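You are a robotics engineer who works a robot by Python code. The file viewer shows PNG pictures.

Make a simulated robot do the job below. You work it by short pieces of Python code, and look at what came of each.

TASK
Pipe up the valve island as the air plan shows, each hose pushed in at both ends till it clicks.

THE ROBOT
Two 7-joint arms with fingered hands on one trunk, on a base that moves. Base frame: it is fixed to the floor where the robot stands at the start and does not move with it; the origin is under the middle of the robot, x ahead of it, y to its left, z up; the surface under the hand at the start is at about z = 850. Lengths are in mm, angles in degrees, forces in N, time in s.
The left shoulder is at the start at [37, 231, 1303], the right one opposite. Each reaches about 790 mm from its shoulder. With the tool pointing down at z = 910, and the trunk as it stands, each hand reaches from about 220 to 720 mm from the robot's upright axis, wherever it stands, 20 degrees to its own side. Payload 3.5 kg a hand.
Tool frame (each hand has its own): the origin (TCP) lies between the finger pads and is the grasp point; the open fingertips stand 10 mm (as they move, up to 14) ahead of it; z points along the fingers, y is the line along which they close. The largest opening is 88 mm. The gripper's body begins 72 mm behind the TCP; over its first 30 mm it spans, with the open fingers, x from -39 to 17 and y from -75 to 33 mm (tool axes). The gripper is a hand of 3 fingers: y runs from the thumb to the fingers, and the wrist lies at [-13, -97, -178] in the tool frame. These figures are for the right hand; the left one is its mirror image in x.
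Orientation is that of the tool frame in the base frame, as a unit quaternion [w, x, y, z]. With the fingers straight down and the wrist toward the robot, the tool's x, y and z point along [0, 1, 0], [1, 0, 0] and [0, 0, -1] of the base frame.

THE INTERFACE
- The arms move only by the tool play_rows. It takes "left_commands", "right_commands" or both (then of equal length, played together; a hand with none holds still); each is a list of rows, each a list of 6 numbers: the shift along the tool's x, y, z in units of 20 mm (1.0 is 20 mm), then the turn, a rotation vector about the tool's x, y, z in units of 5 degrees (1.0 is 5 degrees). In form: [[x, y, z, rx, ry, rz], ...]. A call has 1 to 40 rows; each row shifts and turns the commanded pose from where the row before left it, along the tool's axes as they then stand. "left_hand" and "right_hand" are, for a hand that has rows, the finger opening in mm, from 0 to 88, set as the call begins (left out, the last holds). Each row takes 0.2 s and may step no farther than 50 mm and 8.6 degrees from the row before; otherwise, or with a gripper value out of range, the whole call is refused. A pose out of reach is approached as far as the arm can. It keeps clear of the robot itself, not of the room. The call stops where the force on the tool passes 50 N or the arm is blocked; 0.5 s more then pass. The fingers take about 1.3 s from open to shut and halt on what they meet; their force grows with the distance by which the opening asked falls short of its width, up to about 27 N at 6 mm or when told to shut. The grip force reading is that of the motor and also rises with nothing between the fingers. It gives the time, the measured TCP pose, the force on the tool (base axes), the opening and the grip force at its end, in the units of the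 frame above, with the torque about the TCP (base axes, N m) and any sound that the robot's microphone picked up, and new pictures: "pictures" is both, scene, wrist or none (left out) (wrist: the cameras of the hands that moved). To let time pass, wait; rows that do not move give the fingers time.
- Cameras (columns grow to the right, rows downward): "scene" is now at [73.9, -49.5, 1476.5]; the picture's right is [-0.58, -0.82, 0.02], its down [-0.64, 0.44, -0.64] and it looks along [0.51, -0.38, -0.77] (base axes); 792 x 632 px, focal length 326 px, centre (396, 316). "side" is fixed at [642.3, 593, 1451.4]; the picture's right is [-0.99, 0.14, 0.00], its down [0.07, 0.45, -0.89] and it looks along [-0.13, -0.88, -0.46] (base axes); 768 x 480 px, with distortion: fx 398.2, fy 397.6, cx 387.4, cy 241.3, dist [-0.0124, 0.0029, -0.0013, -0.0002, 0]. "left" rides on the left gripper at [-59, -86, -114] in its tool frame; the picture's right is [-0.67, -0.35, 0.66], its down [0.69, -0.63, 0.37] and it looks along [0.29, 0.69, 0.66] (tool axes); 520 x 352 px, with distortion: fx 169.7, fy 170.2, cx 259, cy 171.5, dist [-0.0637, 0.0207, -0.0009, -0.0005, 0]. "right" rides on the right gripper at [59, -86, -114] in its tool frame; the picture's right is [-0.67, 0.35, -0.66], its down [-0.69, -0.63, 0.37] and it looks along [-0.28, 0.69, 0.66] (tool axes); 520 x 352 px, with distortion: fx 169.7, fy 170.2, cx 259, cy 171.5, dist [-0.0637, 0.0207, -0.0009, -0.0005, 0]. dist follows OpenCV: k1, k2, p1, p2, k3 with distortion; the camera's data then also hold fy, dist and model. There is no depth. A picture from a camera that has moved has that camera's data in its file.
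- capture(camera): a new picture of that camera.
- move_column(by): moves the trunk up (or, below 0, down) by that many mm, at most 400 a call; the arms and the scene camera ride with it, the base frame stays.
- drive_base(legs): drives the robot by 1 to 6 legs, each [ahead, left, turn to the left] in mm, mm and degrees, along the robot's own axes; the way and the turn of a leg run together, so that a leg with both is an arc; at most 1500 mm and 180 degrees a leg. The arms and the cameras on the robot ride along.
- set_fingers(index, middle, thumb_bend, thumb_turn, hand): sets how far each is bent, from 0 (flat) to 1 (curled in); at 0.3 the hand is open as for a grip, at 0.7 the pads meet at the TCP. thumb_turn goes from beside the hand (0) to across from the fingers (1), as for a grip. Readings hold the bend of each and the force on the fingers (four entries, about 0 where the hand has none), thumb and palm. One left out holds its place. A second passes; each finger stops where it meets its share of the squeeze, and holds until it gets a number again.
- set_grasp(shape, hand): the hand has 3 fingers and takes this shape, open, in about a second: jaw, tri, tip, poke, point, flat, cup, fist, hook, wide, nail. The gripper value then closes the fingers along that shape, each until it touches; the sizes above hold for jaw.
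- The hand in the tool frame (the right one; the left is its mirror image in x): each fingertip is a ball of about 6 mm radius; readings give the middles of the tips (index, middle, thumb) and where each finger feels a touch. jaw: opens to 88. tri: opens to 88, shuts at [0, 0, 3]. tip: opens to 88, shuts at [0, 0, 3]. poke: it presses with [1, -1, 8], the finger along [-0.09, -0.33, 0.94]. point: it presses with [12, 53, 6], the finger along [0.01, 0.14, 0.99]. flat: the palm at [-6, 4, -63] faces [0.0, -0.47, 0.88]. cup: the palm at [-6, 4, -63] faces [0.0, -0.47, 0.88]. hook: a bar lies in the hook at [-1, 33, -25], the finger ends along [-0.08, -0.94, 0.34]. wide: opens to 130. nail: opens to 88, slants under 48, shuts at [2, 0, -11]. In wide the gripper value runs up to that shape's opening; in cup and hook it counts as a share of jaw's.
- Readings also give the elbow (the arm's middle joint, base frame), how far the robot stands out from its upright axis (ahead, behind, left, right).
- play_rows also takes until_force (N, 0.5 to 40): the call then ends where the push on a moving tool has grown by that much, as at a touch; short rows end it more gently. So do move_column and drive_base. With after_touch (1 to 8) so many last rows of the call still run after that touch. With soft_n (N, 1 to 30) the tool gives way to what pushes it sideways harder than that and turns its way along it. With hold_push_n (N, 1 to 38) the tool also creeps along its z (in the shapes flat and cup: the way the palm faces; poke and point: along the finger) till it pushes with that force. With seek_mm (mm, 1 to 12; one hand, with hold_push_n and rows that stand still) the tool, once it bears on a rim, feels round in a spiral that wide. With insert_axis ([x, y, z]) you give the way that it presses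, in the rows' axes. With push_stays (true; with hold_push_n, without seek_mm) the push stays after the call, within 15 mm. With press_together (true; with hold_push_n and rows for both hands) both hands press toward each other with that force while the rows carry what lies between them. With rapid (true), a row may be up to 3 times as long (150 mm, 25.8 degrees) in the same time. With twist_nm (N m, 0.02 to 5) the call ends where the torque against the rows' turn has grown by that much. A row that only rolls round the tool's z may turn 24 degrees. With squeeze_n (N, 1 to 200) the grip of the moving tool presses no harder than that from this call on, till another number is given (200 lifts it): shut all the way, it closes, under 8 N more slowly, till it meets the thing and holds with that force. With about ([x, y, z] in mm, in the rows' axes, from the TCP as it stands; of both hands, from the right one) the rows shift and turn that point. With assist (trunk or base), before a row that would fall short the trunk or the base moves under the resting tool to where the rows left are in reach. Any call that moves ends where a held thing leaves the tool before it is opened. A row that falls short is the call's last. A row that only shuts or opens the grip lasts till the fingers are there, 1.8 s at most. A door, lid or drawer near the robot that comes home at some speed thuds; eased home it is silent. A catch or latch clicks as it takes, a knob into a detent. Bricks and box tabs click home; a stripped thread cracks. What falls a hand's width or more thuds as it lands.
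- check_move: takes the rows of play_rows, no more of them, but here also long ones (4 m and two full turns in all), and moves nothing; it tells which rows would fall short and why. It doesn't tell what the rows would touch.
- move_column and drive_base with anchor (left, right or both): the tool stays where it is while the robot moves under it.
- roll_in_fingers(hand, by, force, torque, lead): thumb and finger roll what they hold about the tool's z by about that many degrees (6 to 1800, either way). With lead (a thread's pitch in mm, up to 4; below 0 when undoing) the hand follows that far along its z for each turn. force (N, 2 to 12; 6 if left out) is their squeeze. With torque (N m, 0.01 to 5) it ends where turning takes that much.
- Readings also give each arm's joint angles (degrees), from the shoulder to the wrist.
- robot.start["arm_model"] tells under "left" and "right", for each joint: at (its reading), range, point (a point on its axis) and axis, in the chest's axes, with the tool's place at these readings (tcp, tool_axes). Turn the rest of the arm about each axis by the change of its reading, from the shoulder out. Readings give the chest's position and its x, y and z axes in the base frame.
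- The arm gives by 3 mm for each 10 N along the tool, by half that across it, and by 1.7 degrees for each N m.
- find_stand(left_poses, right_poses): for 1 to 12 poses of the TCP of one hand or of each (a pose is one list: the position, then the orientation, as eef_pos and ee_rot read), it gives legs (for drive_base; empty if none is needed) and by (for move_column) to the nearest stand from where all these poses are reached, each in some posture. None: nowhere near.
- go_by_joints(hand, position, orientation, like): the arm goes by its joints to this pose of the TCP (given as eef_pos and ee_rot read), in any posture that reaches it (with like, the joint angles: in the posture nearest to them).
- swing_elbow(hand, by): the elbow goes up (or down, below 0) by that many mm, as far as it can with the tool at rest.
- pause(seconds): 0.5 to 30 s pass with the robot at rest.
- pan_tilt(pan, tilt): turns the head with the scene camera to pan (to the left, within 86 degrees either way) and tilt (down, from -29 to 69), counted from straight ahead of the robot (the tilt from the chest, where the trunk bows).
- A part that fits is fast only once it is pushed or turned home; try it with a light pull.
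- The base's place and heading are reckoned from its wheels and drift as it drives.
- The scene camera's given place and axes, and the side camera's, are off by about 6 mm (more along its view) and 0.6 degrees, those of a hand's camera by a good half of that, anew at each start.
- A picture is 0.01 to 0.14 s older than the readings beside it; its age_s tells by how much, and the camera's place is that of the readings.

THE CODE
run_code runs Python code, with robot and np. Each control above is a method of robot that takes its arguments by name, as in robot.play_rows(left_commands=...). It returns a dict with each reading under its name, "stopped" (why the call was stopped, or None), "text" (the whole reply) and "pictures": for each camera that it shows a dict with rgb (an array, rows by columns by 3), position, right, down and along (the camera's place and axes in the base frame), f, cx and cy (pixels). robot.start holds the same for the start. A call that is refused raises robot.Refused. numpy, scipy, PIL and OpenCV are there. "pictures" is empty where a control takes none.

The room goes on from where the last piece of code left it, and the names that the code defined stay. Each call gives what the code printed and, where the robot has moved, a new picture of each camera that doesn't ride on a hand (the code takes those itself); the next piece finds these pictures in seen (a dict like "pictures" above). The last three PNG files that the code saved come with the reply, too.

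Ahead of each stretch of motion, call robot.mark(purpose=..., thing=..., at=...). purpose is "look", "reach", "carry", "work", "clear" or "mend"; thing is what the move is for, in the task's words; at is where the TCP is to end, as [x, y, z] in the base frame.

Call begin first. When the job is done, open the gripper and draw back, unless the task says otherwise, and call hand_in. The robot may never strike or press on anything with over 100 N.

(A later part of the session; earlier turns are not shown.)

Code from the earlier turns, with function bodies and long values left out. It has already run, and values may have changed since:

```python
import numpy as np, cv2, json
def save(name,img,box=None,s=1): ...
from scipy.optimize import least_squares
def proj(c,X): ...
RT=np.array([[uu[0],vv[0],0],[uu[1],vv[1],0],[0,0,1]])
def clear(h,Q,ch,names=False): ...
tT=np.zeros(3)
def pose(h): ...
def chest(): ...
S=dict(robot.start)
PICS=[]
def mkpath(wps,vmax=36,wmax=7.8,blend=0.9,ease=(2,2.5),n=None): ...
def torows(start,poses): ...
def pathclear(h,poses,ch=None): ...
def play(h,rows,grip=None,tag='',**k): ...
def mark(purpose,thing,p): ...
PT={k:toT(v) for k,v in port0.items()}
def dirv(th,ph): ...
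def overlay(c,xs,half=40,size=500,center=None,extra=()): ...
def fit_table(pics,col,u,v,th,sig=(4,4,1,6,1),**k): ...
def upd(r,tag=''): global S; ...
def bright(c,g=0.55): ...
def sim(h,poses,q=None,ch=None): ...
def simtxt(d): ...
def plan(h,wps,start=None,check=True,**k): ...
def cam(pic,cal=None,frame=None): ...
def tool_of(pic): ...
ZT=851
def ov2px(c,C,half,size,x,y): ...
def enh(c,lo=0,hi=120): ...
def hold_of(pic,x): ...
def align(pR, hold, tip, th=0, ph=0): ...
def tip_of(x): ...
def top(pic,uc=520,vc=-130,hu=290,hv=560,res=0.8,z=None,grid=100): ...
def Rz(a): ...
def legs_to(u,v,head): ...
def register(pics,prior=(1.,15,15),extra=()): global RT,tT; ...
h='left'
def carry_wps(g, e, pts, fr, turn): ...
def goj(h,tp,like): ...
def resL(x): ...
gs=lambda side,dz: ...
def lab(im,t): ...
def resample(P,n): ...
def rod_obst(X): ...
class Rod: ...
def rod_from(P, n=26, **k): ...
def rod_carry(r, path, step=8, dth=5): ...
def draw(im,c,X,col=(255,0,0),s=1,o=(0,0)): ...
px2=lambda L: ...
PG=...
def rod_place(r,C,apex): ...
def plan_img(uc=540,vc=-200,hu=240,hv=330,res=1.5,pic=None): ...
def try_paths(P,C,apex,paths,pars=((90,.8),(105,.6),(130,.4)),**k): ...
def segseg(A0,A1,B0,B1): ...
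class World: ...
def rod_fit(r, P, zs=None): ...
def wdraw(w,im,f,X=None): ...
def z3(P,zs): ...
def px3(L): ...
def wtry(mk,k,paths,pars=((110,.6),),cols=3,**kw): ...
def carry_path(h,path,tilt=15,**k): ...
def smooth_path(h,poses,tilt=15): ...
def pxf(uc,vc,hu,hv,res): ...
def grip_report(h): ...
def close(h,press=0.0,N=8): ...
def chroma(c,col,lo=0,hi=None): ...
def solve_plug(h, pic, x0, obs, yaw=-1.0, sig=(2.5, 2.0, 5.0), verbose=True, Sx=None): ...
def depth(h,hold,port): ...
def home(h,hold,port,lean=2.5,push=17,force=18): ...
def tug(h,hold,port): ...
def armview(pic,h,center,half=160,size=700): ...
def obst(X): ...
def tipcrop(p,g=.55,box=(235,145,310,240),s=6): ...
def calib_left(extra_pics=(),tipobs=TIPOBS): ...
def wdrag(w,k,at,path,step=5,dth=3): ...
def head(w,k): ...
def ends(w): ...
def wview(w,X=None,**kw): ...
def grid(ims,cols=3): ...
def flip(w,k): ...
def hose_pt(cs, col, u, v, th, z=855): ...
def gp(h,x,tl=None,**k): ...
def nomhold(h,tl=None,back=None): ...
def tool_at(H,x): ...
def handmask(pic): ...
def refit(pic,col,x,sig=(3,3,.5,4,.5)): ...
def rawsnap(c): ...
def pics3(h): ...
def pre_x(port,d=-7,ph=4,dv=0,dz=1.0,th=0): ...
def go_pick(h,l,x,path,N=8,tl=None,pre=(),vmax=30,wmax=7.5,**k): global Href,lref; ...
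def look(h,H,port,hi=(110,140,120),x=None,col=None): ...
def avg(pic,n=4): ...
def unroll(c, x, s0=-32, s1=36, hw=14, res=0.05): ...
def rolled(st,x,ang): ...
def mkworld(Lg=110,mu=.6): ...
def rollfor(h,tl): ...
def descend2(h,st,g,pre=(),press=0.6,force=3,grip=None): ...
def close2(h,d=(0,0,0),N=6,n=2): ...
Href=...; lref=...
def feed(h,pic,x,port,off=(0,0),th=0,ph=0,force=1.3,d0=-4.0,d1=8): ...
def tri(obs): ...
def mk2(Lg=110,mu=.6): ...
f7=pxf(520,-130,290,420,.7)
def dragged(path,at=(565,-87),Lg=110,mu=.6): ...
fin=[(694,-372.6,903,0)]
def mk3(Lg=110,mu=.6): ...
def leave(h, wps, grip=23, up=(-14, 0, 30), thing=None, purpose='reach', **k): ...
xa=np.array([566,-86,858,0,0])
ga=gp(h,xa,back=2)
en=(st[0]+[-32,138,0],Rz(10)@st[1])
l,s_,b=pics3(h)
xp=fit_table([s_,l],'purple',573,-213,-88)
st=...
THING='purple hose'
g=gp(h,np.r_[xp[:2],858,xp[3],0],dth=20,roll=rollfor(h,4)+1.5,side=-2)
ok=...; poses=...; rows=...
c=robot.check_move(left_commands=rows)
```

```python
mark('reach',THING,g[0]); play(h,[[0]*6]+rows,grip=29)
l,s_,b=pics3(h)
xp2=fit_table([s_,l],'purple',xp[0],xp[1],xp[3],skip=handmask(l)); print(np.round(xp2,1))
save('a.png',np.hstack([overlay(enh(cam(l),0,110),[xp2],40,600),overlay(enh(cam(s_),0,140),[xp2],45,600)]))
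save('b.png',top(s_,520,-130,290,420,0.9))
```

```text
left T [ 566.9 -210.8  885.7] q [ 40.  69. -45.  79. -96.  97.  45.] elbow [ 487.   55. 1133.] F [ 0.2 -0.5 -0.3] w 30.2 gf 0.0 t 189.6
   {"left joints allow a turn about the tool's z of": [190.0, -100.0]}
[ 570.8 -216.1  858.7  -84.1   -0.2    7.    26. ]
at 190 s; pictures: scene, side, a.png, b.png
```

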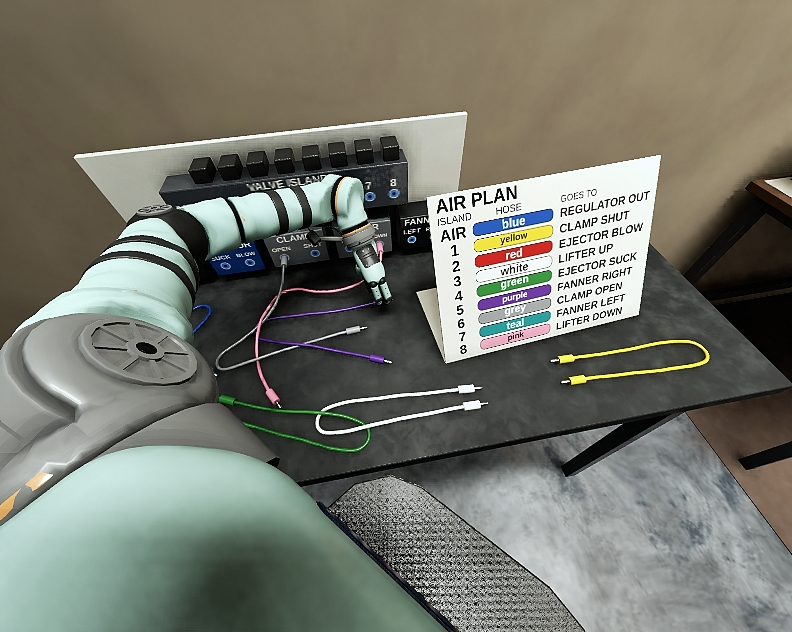

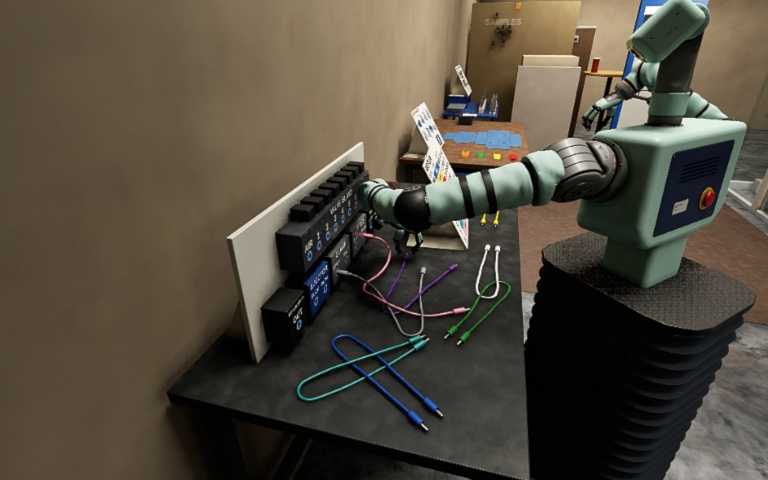

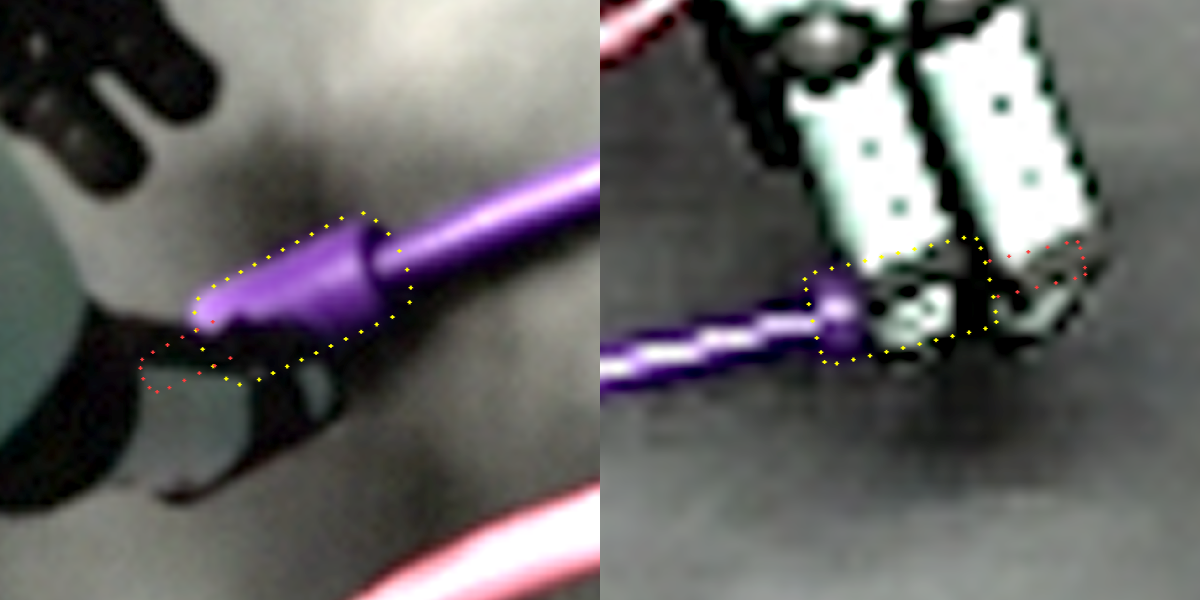

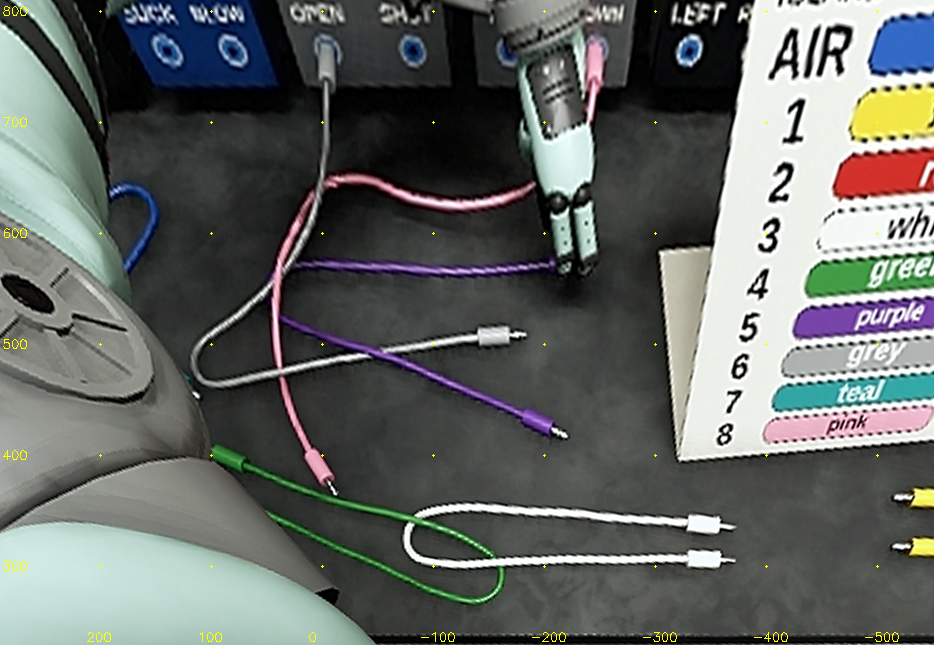

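```python
def prep(h,x,path,lift=14,vmax=36,wmax=12,tl=None,**k):
    g=gp(h,x,tl,**k); dth=k.get('dth',0); xg=np.r_[np.array(x[:2])+k.get('side',0)*np.array([-np.sin(np.radians(x[3])),np.cos(np.radians(x[3]))]),858,x[3]+dth,0]
    C=g[1].T@(xg[:3]-g[0]); C[1]=-0.6; H=dict(C=C,a=g[1].T@dirv(xg[3],0),R=Rz(-xg[3])@g[1])
    st=(g[0]+[0,0,-2.3],g[1])
    rows,poses,ok=plan(h,[(g[0]+[0,0,lift],g[1])]+[tool_at(H,w) for w in path],start=st,check=False,vmax=vmax,wmax=wmax,ease=(3,2.5),blend=0.8)
    return dict(g=g,H=H,rows=rows,poses=poses,ok=ok)
def pick_carry(h,l,P,N=6,load=5.0,pre=None,grip=None):
    global lref,Href
    g=P['g']; st=tool_of(l); mark('reach',THING,g[0])
    pre=pre or [g[0]+[0,0,min(9,st[0][2]-g[0][2])]]
    descend2(h,st,g,pre=pre,press=1.5,grip=grip); grip_report(h); p=pose(h)[0]; Fz=S[h+'_ft_force'][2]; print('  off',(p-g[0]).round(1))
    if p[2]>g[0][2]+1.2: print('stopped high'); return False
    if not close2(h,(0,0,-float(np.clip((load-Fz)/3,0,1.6))),N): print('bad grip'); return False
    lref=rawsnap(h); Href=P['H']; mark('carry',THING,P['poses'][-1][0])
    play(h,P['rows'],rapid=True); grip_report(h); return True
xq=np.array([571,-217.3,858,-85,0])
P=prep(h,xq,[(598,-258,900,-32,2),(635,-335,910,-3,5),pre_x('RIGHT',d=-6,th=3,ph=7,dv=1.5,dz=-.5)],dth=18,roll=rollfor(h,4)+1.5,side=-2)
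print(P['H'])
for p in P['poses']: print(p[0].round(0),end=' ')
print([ (round(float(c[0])),c[1]) if 0 else c for c in [pathclear(h,P['poses'])]])
```

```text
10 rows;  | err 0.000 arm 29(row 0) hand 7 self 244 limit 38 q4min 66 q6min 61 dq 16 end [50, 50, -38, 67, -125, 61, 133] (8, 'island', 0)
{'C': array([ 4.7, -0.6,  3.5]), 'a': array([ 1. , -0. ,  0.1]), 'R': array([[ 1. , -0. ,  0.1],
       [-0. , -1. ,  0. ],
       [ 0.1, -0. , -1. ]])}
[ 569. -215.  864.] [ 573. -222.  877.] [ 580. -233.  888.] [ 589. -249.  897.] [ 600. -270.  903.] [ 613. -298.  908.] [ 630. -328.  909.] [ 650. -354.  906.] [ 664. -369.  903.] [ 669. -374.  901.] [((8, 'island', 0), (18, 'island', 0))]
at 190 s; pictures: none, as the robot has not moved
```

```python
mark('look','FANNER RIGHT',pose(h)[0]); upd(robot.pan_tilt(pan=58,tilt=49))
if pick_carry(h,l,P,6,5.5):
    l,s_,b=pics3(h); x0=look(h,P['H'],'RIGHT')
```

```text
left T [ 565.  -211.7  860.2] q [ 40.  66. -46.  75. -96.  95.  44.] elbow [ 486.   46. 1123.] F [-0.5 -1.4  2.9] w 30.1 gf 0.0 t 193.9
   {'left_touch': [[-8.1, 20.4, 9.7], None, None], "left joints allow a turn about the tool's z of": [190.0, -100.0], 'a touch in row 9; it went on from row 13': ''}
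  F [3.0, 0.1, 0.0] tips [[-5.6, 20.0, 3.1], [9.4, 20.6, 2.3], [-0.6, -21.3, 1.4]] touch-tip [[-2.5, 0.4, 6.6], None, None]
  off [-2.7  0.9 -0.9]
left T [ 564.6 -211.9  859.9] q [ 40.  66. -46.  75. -96.  95.  44.] elbow [ 488.   46. 1122.] F [-0.9  0.7  4.7] w 12.1 gf 5.5 t 195.6
   {'left_mean force': [-1.59, -0.28, 5.46], 'left_touch': [[-5.6, 6.4, 7.5], [10.1, 6.6, 2.9], [-0.4, -10.2, 3.6]], 'right_mean force': [0.15, -0.26, -0.07], "left joints allow a turn about the tool's z of": [190.0, -100.0]}
  F [8.7, 0.5, 4.4] tips [[-4.8, 7.2, 2.5], [8.6, 12.2, 2.4], [0.0, -15.6, 1.9]] touch-tip [[-0.8, -0.8, 5.0], [1.5, -5.6, 0.5], [-0.4, 5.4, 1.7]]
left T [ 669.5 -374.8  901.6] q [  50.   51.  -40.   67. -124.   61.  134.] elbow [ 487.  -41. 1102.] F [ 0.  -0.5 -0.3] w 10.4 gf 6.4 t 198.0
   {'left_touch': [[-3.9, 1.9, 4.0], [10.3, 6.9, 4.0], [-1.4, -10.1, 2.4]], "left joints allow a turn about the tool's z of": [40.0, -30.0]}
  F [4.0, 1.0, 5.0] tips [[-5.0, 5.8, 3.8], [8.6, 12.2, 2.4], [0.0, -15.6, 1.9]] touch-tip [[1.1, -3.9, 0.2], [1.7, -5.3, 1.6], [-1.4, 5.5, 0.5]]
nominal [ 675.  -373.6  899.2    3.5    6.9] tip [-5.   0.7 -0.3]
at 199 s; pictures: scene, side, a.png, b.png
```

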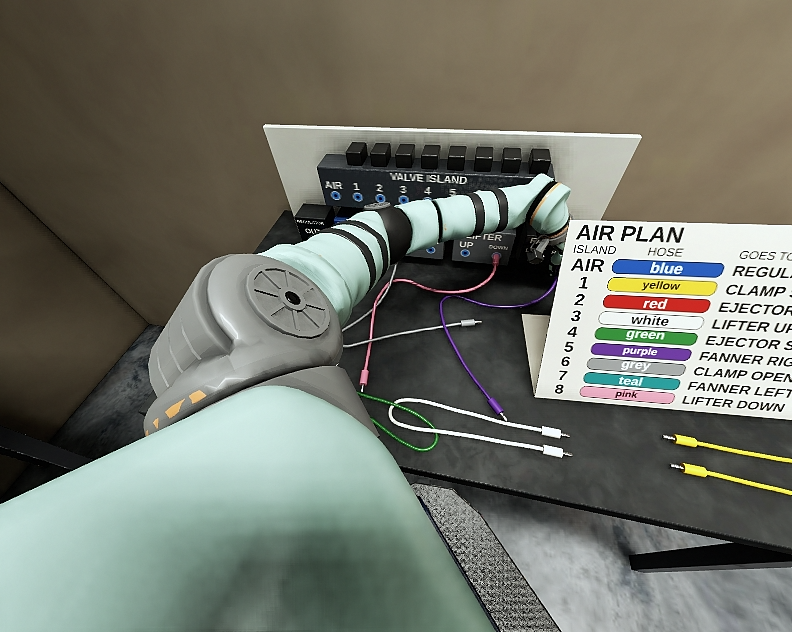

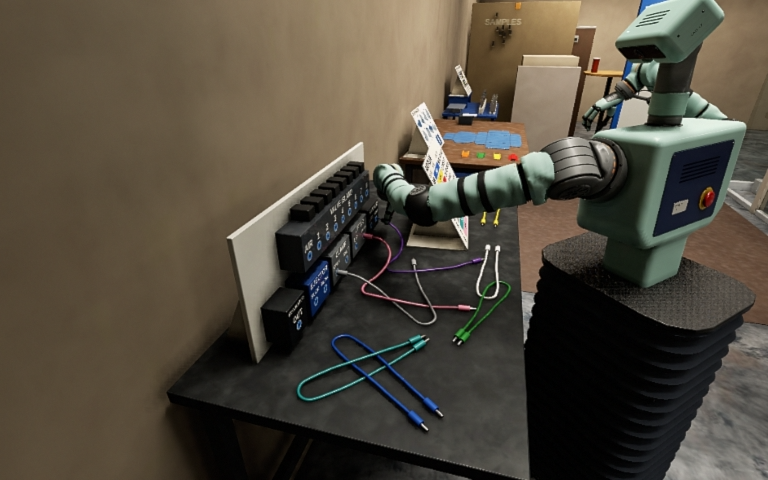

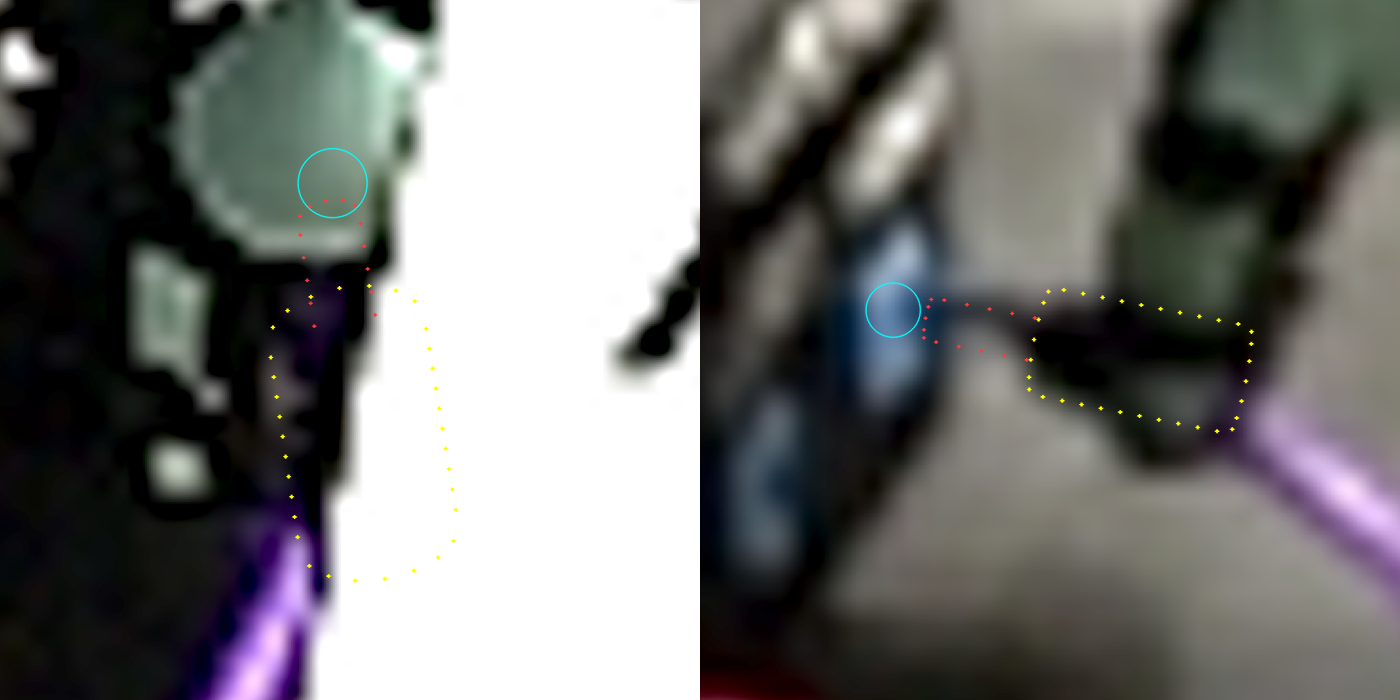

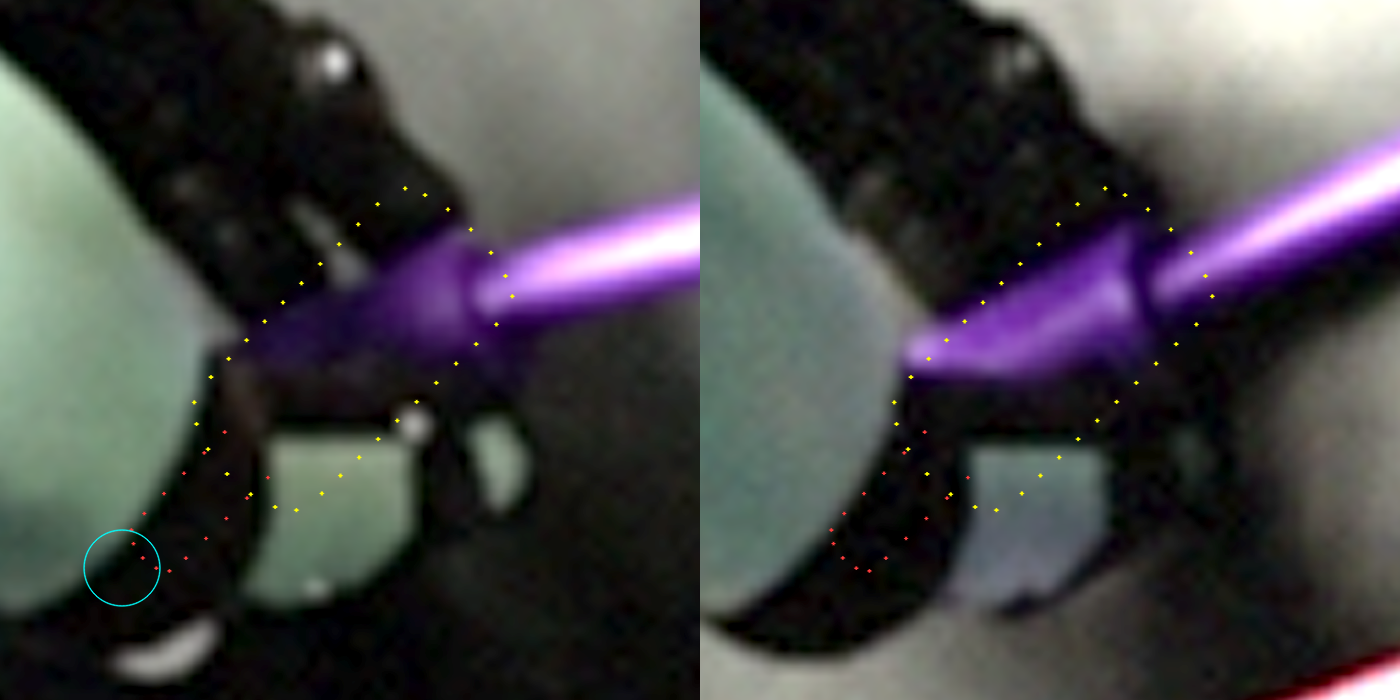

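```python
cl,cs,cb=cam(l),cam(s_),cam(b); C=x0[:3]+[12,0,0]
xi=np.r_[x0[:3]+[0,2,0],-20,7]
bias=ov2px(cb,C,45,700,192,312)-proj(cb,PT['RIGHT'])[0]; print(bias)
def solve2(h,pic,x0,obs,sig=(2.5,2.0,5.0),ysig=2.5,verbose=True):
    # as solve_plug, but the three fingertips each lie one contact radius from the axis
    Sx=pic['S']; p,R=tool_of(pic); tp=np.array(Sx[h+'_fingertips']); x0=np.array(x0[:5],float); a0=dirv(x0[3],x0[4]); up=np.cross(a0,np.cross([0,0,1.],a0)); up/=np.linalg.norm(up)
    def res(x):
        a=dirv(x[3],x[4]); C=R.T@(x[:3]-p); at=R.T@a; n=np.array([-at[1],at[0],0]); n/=np.linalg.norm(n); d=(tp-C)@n
        r=[(x[:3]-x0[:3])@a0/sig[0],(x[:3]-x0[:3])@up/sig[1],(x[4]-x0[4])/sig[2],(.5*(.64*d[0]+.36*d[1]+d[2])-0.3)/.6,(d[1]-d[0])/(.26*ysig)]
        for o in obs:
            c=o[1]; k=np.linalg.norm(x[:3]-c['position'])/c['f']
            if o[0]=='pt': r+=list((proj(c,x[:3]+o[2]*a)[0]-o[3])*k/o[4])
            else: A,B=proj(c,np.array([x[:3],x[:3]+10*a])); t=(B-A)/np.linalg.norm(B-A); r.append((t[0]*(o[2][1]-A[1])-t[1]*(o[2][0]-A[0]))*k/o[3]-(o[4]/o[3] if len(o)>4 else 0))
        return np.array(r)
    s=least_squares(res,x0); x=s.x; Cv=np.linalg.inv(s.jac.T@s.jac); Jt=np.stack([(tip_of(x+1e-3*e)-tip_of(x))/1e-3 for e in np.eye(5)],1)
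    if verbose: print('x',x.round(1),'d',(x-x0).round(1),'tip sd',np.sqrt(np.diag(Jt@Cv@Jt.T)).round(1),'res',s.fun.round(1))
    return x
obs=[('pt',cl,-13,ov2px(cl,x0[:3],30,700,490,298),.7),('ln',cb,ov2px(cb,C,45,700,285,308)-bias,.9)]
xs=solve2(h,l,xi,obs,sig=(3,2,6),ysig=4); print((tip_of(xs)-PT['RIGHT']).round(1))
im1,n=unroll(enh(cl,0,90),xs,s0=-40,s1=30,res=.07)
save('a.png',np.hstack([overlay(enh(cs,0,120),[xs],30,600,center=x0[:3]+[10,0,0]),overlay(enh(cl,0,70),[xs],30,600,center=x0[:3]),overlay(enh(cb,0,120),[xs],35,600,center=x0[:3]+[10,0,0],extra=[(PT['RIGHT'],3.5)])]))
save('b.png',im1)
```

```text
[-0.   0.1]
x [ 672.5 -371.6  899.4  -19.     4.3] d [-2.5 -0.   0.2  1.  -2.7] tip sd [1.5 1.7 1.5] res [-0.8  0.3 -0.4 -0.5  0.6 -0.   0.5 -0.1]
[-8.9 -8.1 -1.4]
at 199 s; pictures: a.png, b.png
```

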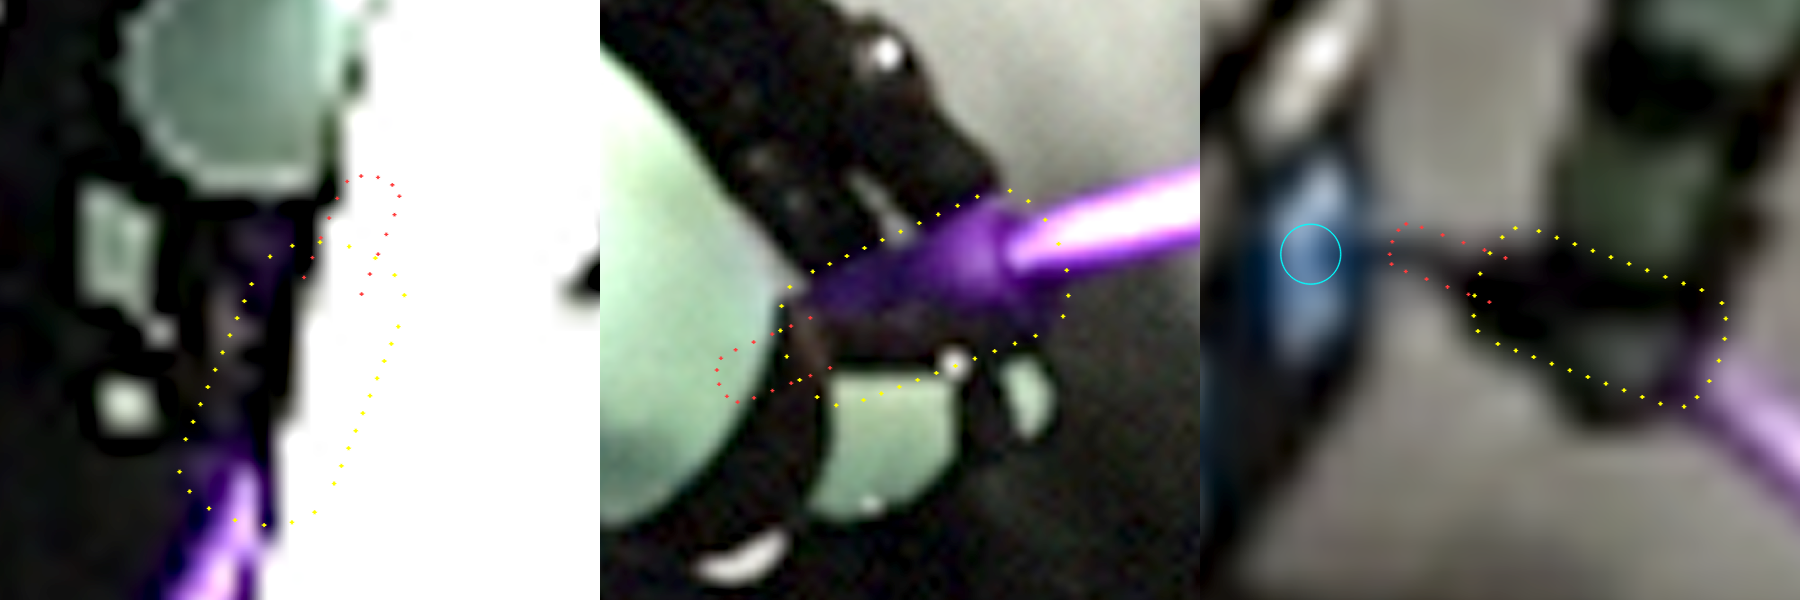

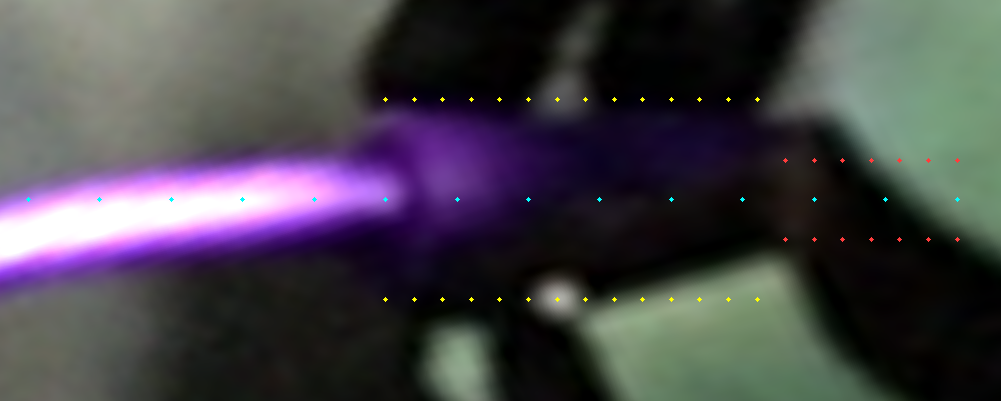

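```python
hold=hold_of(l,xs); st=tool_of(l); print(hold)
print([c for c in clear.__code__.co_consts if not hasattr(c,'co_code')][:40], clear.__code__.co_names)
for th,ph in [(0,0),(0,3),(-5,3),(-3,0)]:
    ps=[align(st,hold,PT['RIGHT']+[d,0,0],th,ph) for d in (-5,0,8,14)]
    pp=mkpath([st]+ps)
    print(th,ph,[(p[0].round(0).tolist()) for p in ps[1:]],'wrist',(ps[0][0]+ps[0][1]@[13,-97,-178]).round(),'cam',(ps[0][0]+ps[0][1]@[-59,-86,-114]).round(),simtxt(sim(h,pp)),pathclear(h,pp))
    print('    finger pts',[(ps[3][0]+ps[3][1]@np.array(q)).round().tolist() for q in [(16,12,3),(20,30,-35),(24,33,-72),(39,33,-72)]])
```

```text
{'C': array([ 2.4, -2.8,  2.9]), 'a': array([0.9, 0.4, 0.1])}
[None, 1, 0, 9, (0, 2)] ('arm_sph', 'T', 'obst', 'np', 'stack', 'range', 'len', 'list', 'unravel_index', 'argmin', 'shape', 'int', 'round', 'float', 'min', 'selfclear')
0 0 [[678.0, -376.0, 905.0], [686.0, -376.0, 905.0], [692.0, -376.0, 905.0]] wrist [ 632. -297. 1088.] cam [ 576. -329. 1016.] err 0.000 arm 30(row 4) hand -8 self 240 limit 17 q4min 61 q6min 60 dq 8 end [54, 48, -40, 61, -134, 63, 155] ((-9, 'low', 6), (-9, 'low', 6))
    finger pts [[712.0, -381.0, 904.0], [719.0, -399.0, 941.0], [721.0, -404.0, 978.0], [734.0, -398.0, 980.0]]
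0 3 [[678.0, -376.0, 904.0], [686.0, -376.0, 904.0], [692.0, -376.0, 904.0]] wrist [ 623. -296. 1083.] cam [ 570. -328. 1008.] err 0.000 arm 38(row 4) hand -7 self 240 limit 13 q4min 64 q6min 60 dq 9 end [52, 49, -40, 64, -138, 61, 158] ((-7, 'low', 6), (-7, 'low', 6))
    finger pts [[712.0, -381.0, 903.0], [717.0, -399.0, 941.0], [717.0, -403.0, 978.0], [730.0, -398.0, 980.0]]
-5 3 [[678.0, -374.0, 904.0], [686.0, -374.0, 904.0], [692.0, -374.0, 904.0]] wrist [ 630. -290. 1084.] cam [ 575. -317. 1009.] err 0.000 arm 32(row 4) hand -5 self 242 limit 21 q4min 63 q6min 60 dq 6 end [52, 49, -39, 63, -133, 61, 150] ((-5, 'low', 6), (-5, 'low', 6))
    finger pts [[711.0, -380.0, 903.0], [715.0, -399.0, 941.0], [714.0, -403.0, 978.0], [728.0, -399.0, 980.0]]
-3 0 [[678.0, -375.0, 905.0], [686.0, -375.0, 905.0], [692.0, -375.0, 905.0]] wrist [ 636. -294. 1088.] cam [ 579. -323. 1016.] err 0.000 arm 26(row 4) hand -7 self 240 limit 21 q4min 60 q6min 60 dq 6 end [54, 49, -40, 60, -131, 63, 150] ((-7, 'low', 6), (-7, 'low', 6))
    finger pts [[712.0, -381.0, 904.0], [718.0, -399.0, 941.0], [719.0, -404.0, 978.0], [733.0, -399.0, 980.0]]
at 199 s; pictures: none, as the robot has not moved
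```

```python
def wrap(pic,c):
    pic=dict(pic); pic.update(cam=c,S=dict(S),tag='',frame=(RT.copy(),tT.copy())); PICS.append(pic); return pic
mark('work','purple hose into FANNER RIGHT',PT['RIGHT']-[16,0,0])
tg=align(st,hold,PT['RIGHT']+[-4,0,0],-2,3); ps=mkpath([st,tg],vmax=20,wmax=7,ease=(1,1)); print(len(ps))
r=play(h,torows(st,ps),pictures='wrist'); grip_report(h); l=wrap(r['pictures'][h],h)
```

```text
4
left T [ 673.5 -374.7  903. ] q [  50.   51.  -39.   71. -139.   62.  160.] elbow [ 485.  -40. 1101.] F [0.5 0.1 0.1] w 0.7 gf 0.1 t 200.3
  STOPPED stopped in row 4 (left hand): the held thing left the tool; the commanded pose is now the measured one
   {"left joints allow a turn about the tool's z of": [50.0, -10.0], 'stopped in row 4 (left hand)': 'the held thing left the tool; the commanded pose is now the measured one'}
  F [0.0, 0.0, 0.0] tips [[-5.1, 2.0, 3.0], [9.1, 6.0, 3.4], [-0.1, -8.0, 1.7]] touch-tip [None, None, None]
at 200 s; pictures: scene, side
```

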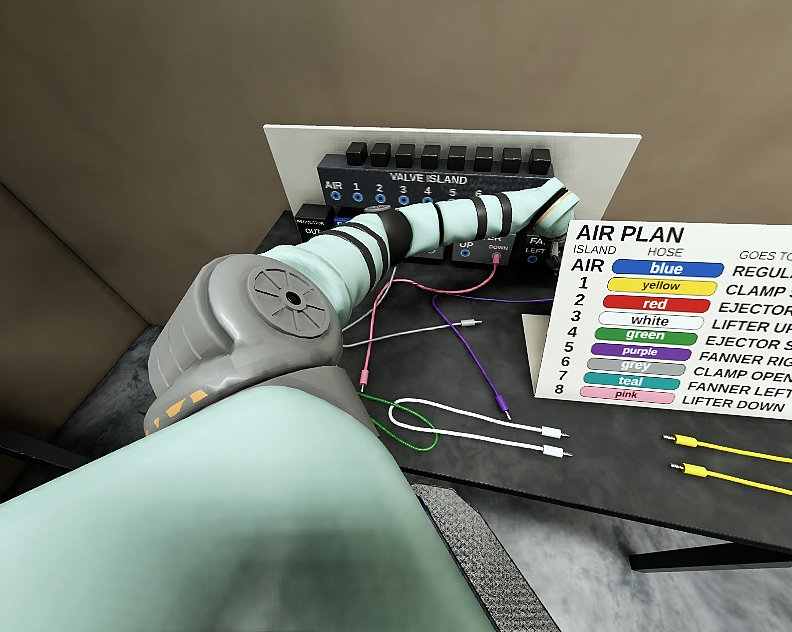

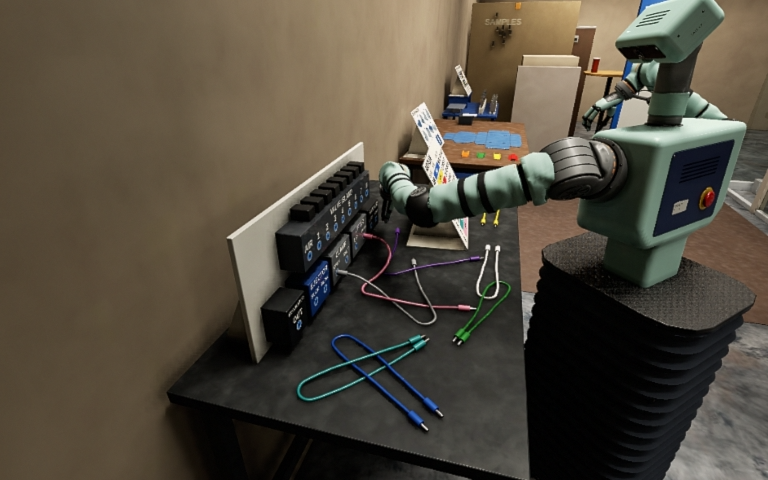

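```python
l,s_,b=pics3(h)
save('b.png',top(s_,520,-130,290,420,0.7)); save('a.png',np.hstack([top(l,600,-300,130,160,.5,grid=50),top(b,600,-300,130,160,.5,grid=50)]))
```

```text
at 200 s; pictures: b.png, a.png
```

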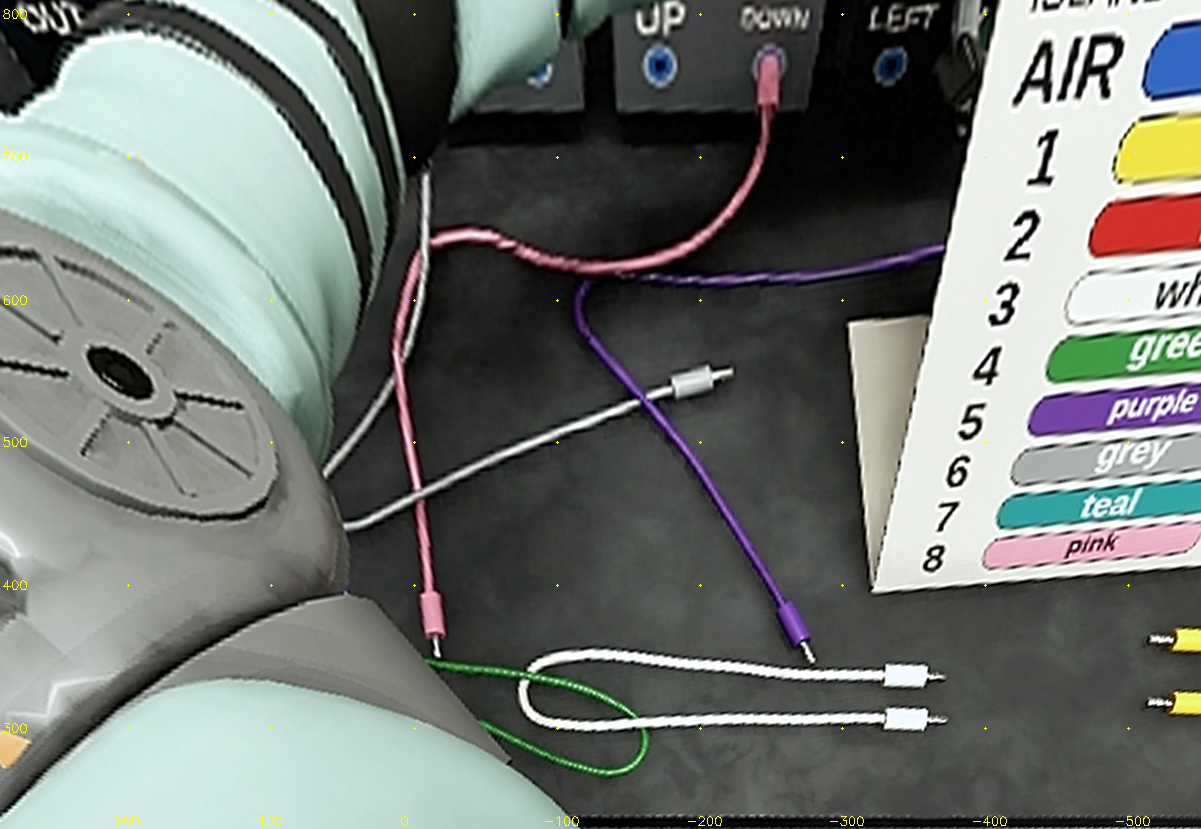

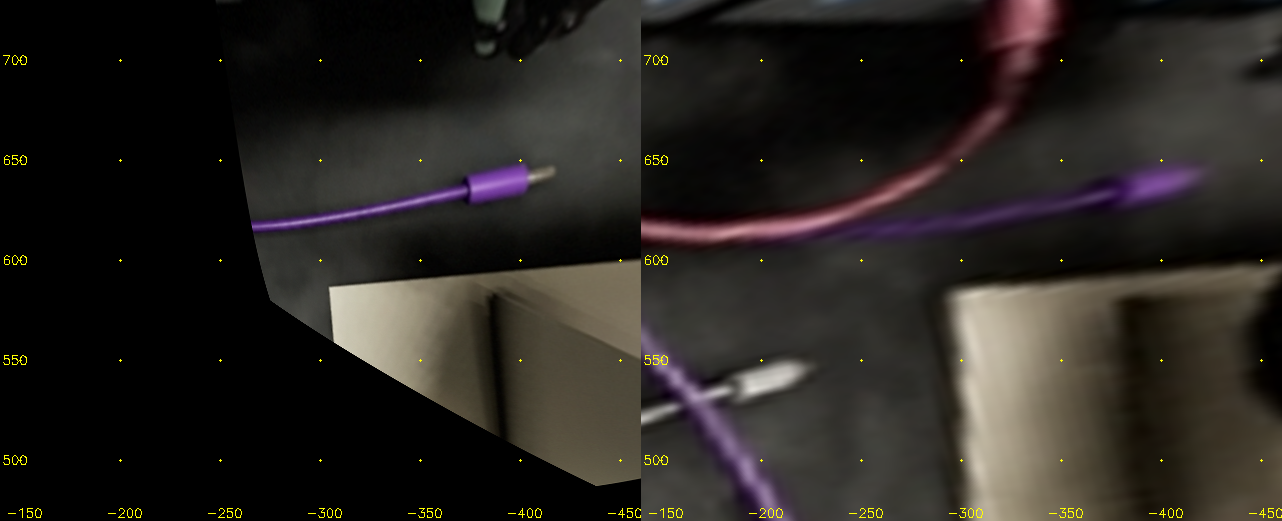

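```python
CPU=np.array([(636,-375,858),(627,-330,854)]+f7([(820,276,3),(720,281,3),(640,275,3),(600,278,3),(581,295,3),(582,330,4),(610,368,6),(648,405,9),(690,455,6),(740,540,3),(785,605,7)]))
print(np.linalg.norm(np.diff(CPU,axis=0),axis=1).sum())
CGR2=np.array([[681,-21,903],[640,-16,897],[600,-6,885],[565,8,873],[530,30,861],[497,56,854],[475,74,854],[455,75,855],[442,60,855]]+f7([(360,524,3),(420,494,8),(500,456,4),(600,416,3),(675,387,7)]))
grrod=rod_fit(rod_from(PG,Lg=110,mu=.6),CGR2)
kw=dict(uc=500,vc=-160,hu=220,hv=290,res=1.2,pic=s_)
w=mk3(); ims=[wview(w,**kw)]; print(ends(w)); W1={}
for nm,at,path in [('a',(550,-150),[(0,0,25,0),(-165,75,25,0),(-165,75,0,0)]),('b',(550,-150),[(0,0,25,0),(-165,75,25,40),(-165,75,0,40)]),('c',(550,-150),[(0,0,25,0),(-150,100,25,50),(-150,100,0,50)]),('d',(600,-116),[(0,0,15,0),(-205,65,25,30),(-205,65,0,30)]),('e',(550,-150),[(0,0,25,0),(-60,200,25,20),(-60,200,0,20)])]:
    w=mk3(); wdrag(w,'purple',at,path); W1[nm]=w; print(nm,ends(w)); ims.append(wview(w,**kw))
save('a.png',grid(ims,3))
```

```text
530.6199103283255
{'purple': [[640, -386, 858, -71], [382, -270, 858, -142]], 'pink': [[694, -241, 903, 0], [347, -46, 858, -168]], 'grey': [[694, -21, 903, 0], [544, -193, 858, -73]]}
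a {'purple': [[589, -243, 858, -45], [340, -278, 858, -102]], 'pink': [[694, -241, 903, 0], [346, -46, 858, -175]], 'grey': [[694, -21, 903, 0], [527, -198, 858, -80]]}
b {'purple': [[586, -216, 859, -37], [359, -282, 858, -93]], 'pink': [[694, -241, 903, 0], [346, -46, 858, -175]], 'grey': [[694, -21, 903, 0], [535, -196, 858, -77]]}
c {'purple': [[579, -206, 859, -43], [377, -257, 858, -92]], 'pink': [[694, -241, 903, 0], [346, -46, 858, -175]], 'grey': [[694, -21, 903, 0], [542, -193, 858, -72]]}
d {'purple': [[593, -234, 859, -36], [380, -317, 858, -86]], 'pink': [[694, -241, 903, 0], [345, -46, 858, -176]], 'grey': [[694, -21, 903, 0], [523, -199, 858, -82]]}
e {'purple': [[558, -176, 858, -73], [425, -149, 858, -98]], 'pink': [[694, -241, 903, 0], [346, -47, 858, -177]], 'grey': [[694, -21, 903, 0], [548, -192, 858, -71]]}
at 200 s; pictures: a.png
```

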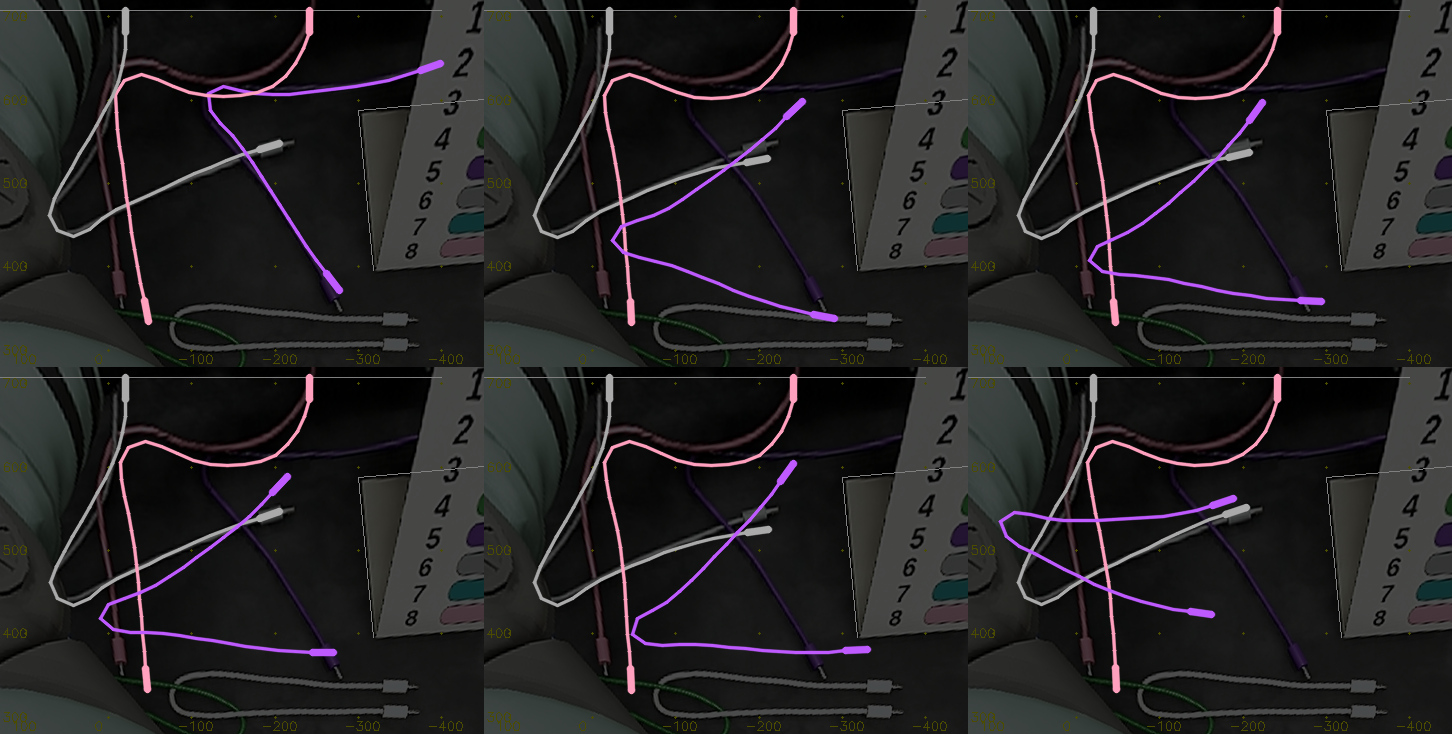

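```python
ims=[]
for path in [[(0,0,25,0),(-175,90,25,10),(-175,90,0,10)],[(0,0,25,0),(-120,30,25,10),(-185,85,25,25),(-160,100,0,25)],[(0,0,25,0),(-130,20,25,0),(-190,70,25,15),(-140,110,5,15)]]:
    w=mk3(); wdrag(w,'purple',(550,-150),path); print(ends(w)); ims.append(wview(w,**kw))
    h0=head(w,'purple'); w.carry('purple',[(h0[0],h0[1],875,h0[3]),(630,-320,905,-10),(672,-372,903,0)]+fin); print('   ',ends(w)['purple'],(np.array(w.mom)[-1]/1e3).round()); ims.append(wview(w,**kw))
save('a.png',grid(ims[::2]+ims[1::2],3))
xa=np.array([549,-151,859,30,0]); ga=gp(h,xa,back=2,tl=3); st=pose(h)
wps=[(st[0]+[-12,5,28],st[1]),(np.array([600,-265,945.]),ga[1]),(ga[0]+[8,-15,60],ga[1]),(ga[0]+[0,0,26],ga[1])]
rows,poses,ok=plan(h,wps,start=st,check=False,vmax=40,wmax=8,blend=.8,ease=(3,2.5))
allp=poses+mkpath([poses[-1],ga,(ga[0]+[0,0,25],ga[1]),(ga[0]+[-120,30,25],ga[1]),(ga[0]+[-185,85,25],Rz(10)@ga[1]),(ga[0]+[-160,100,0],Rz(10)@ga[1])])
print(simtxt(sim(h,allp)),pathclear(h,allp))
```

```text
{'purple': [[581, -215, 859, -38], [344, -267, 858, -96]], 'pink': [[694, -241, 903, 0], [346, -46, 858, -175]], 'grey': [[694, -21, 903, 0], [533, -196, 858, -78]]}
    [[694, -373, 903, 0], [323, -271, 858, -151]] [  2.   9. -16.]
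{'purple': [[566, -217, 859, -41], [342, -253, 858, -99]], 'pink': [[694, -241, 903, 0], [346, -46, 858, -175]], 'grey': [[694, -21, 903, 0], [522, -199, 858, -83]]}
    [[694, -373, 903, 0], [323, -257, 858, -154]] [  2.   8. -16.]
{'purple': [[518, -258, 859, -61], [329, -233, 859, -106]], 'pink': [[694, -241, 903, 0], [346, -47, 858, -176]], 'grey': [[694, -21, 903, 0], [522, -199, 858, -82]]}
    [[694, -373, 903, 0], [310, -235, 858, -163]] [  2.   8. -15.]
10 rows;  | err 0.087 arm 33(row 1) hand 5 self 208 limit 0 q4min 72 q6min 62 dq 10 end [-10, 60, 2, 120, -148, 68, 171] (5, 'plan', 9)
err 0.223 arm 33(row 1) hand 5 self 98 limit 0 q4min 72 q6min 62 dq 10 end [-48, 33, 11, 144, -164, 65, 169] ((5, 'plan', 9), (22, 'table', 6))
at 200 s; pictures: a.png
```

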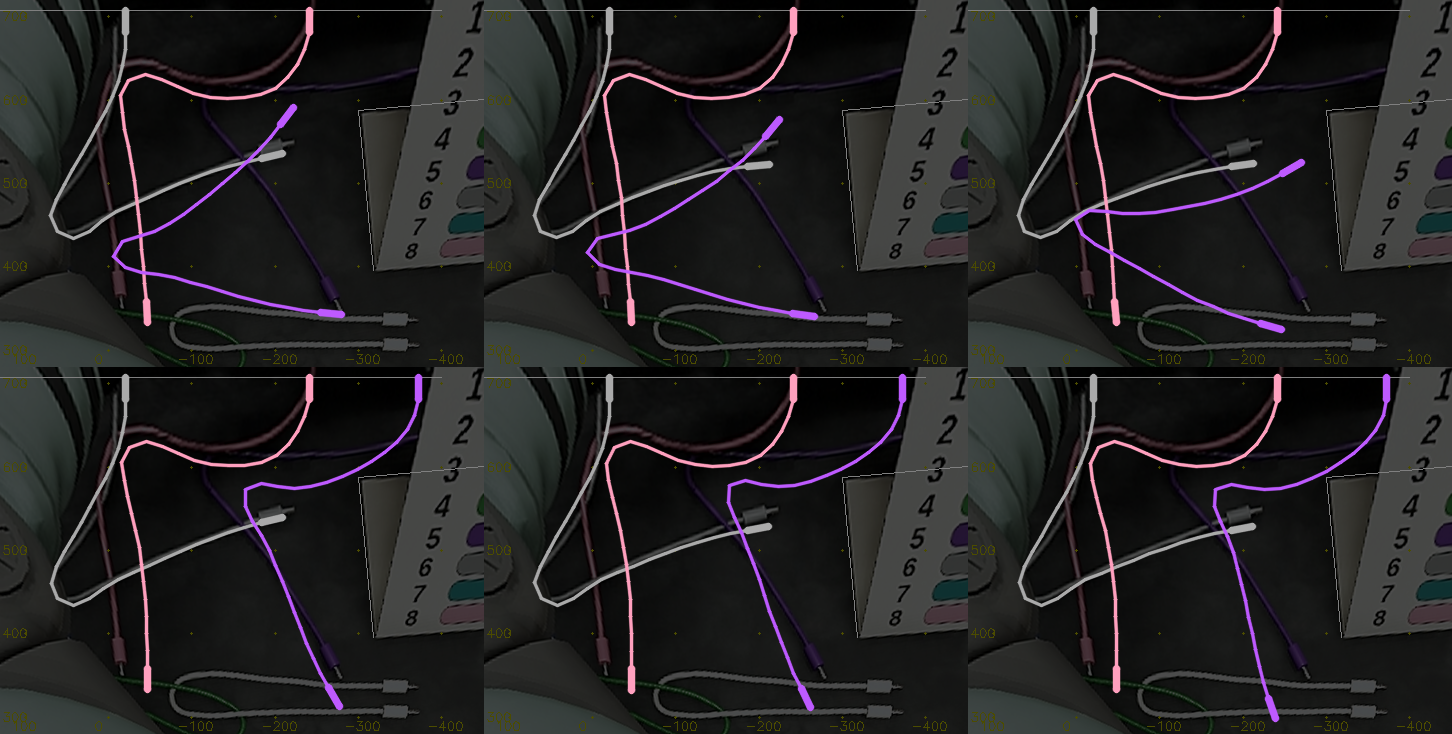

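```python
xa=np.array([553,-148,859,-146,0]); ga=gp(h,xa,back=2,tl=3); st=pose(h)
def Rh(th,tl=3): return gp(h,np.array([0,0,858,th,0]),tl=tl)[1]
wps=[(st[0]+[-8,8,26],Rz(-8)@st[1]),(np.array([615,-270,942.]),Rh(-12,6)),(np.array([535,-165,935.]),Rh(-75)),(ga[0]+[-6,2,52],Rh(-125)),(ga[0]+[0,0,26],ga[1])]
rows,poses,ok=plan(h,wps,start=st,check=False,vmax=45,wmax=12,blend=.8,ease=(3,2.5))
dr=[(ga[0]+[0,0,22],ga[1]),(ga[0]+[-120,30,25],Rz(10)@ga[1]),(ga[0]+[-185,85,25],Rz(25)@ga[1])]
allp=poses+mkpath([poses[-1],ga]+dr)
print(simtxt(sim(h,allp)),pathclear(h,allp))
for p in poses: print(p[0].round(0),end=' ')
```

```text
17 rows;  | err 0.000 arm 37(row 0) hand 15 self 247 limit 14 q4min 71 q6min 62 dq 16 end [61, 71, -77, 86, -123, 125, -28] (16, 'low', 6)
err 0.000 arm 37(row 0) hand 15 self 147 limit 13 q4min 71 q6min 62 dq 16 end [27, 89, -55, 130, -106, 95, 27] ((16, 'low', 6), (47, 'table', 6))
[ 671. -371.  907.] [ 662. -357.  919.] [ 646. -328.  932.] [ 625. -290.  939.] [ 606. -260.  940.] [ 591. -238.  940.] [ 576. -219.  939.] [ 561. -199.  937.] [ 548. -181.  936.] [ 540. -167.  933.] [ 539. -159.  928.] [ 542. -154.  923.] [ 545. -149.  918.] [ 548. -146.  910.] [ 552. -146.  898.] [ 554. -146.  890.] [ 554. -146.  887.]
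at 200 s; pictures: none, as the robot has not moved
```

```python
mark('mend','purple hose',ga[0]); play(h,rows,grip=21,rapid=True)
l,s_,b=pics3(h)
save('a.png',np.hstack([top(l,550,-150,70,70,.2,z=ZT+7,grid=20),top(s_,550,-150,70,70,.2,z=ZT+7,grid=20)]))
print(tool_of(l)[0].round(1))
```

```text
left T [ 554.5 -146.8  887.4] q [  62.   71.  -78.   86. -122.  124.  -28.] elbow [ 506.   16. 1188.] F [ 0.8 -0.1 -0.8] w 19.7 gf 0.1 t 204.1
   {"left joints allow a turn about the tool's z of": [110.0, -170.0]}
[ 554.9 -145.5  887.6]
at 204 s; pictures: scene, side, a.png
```

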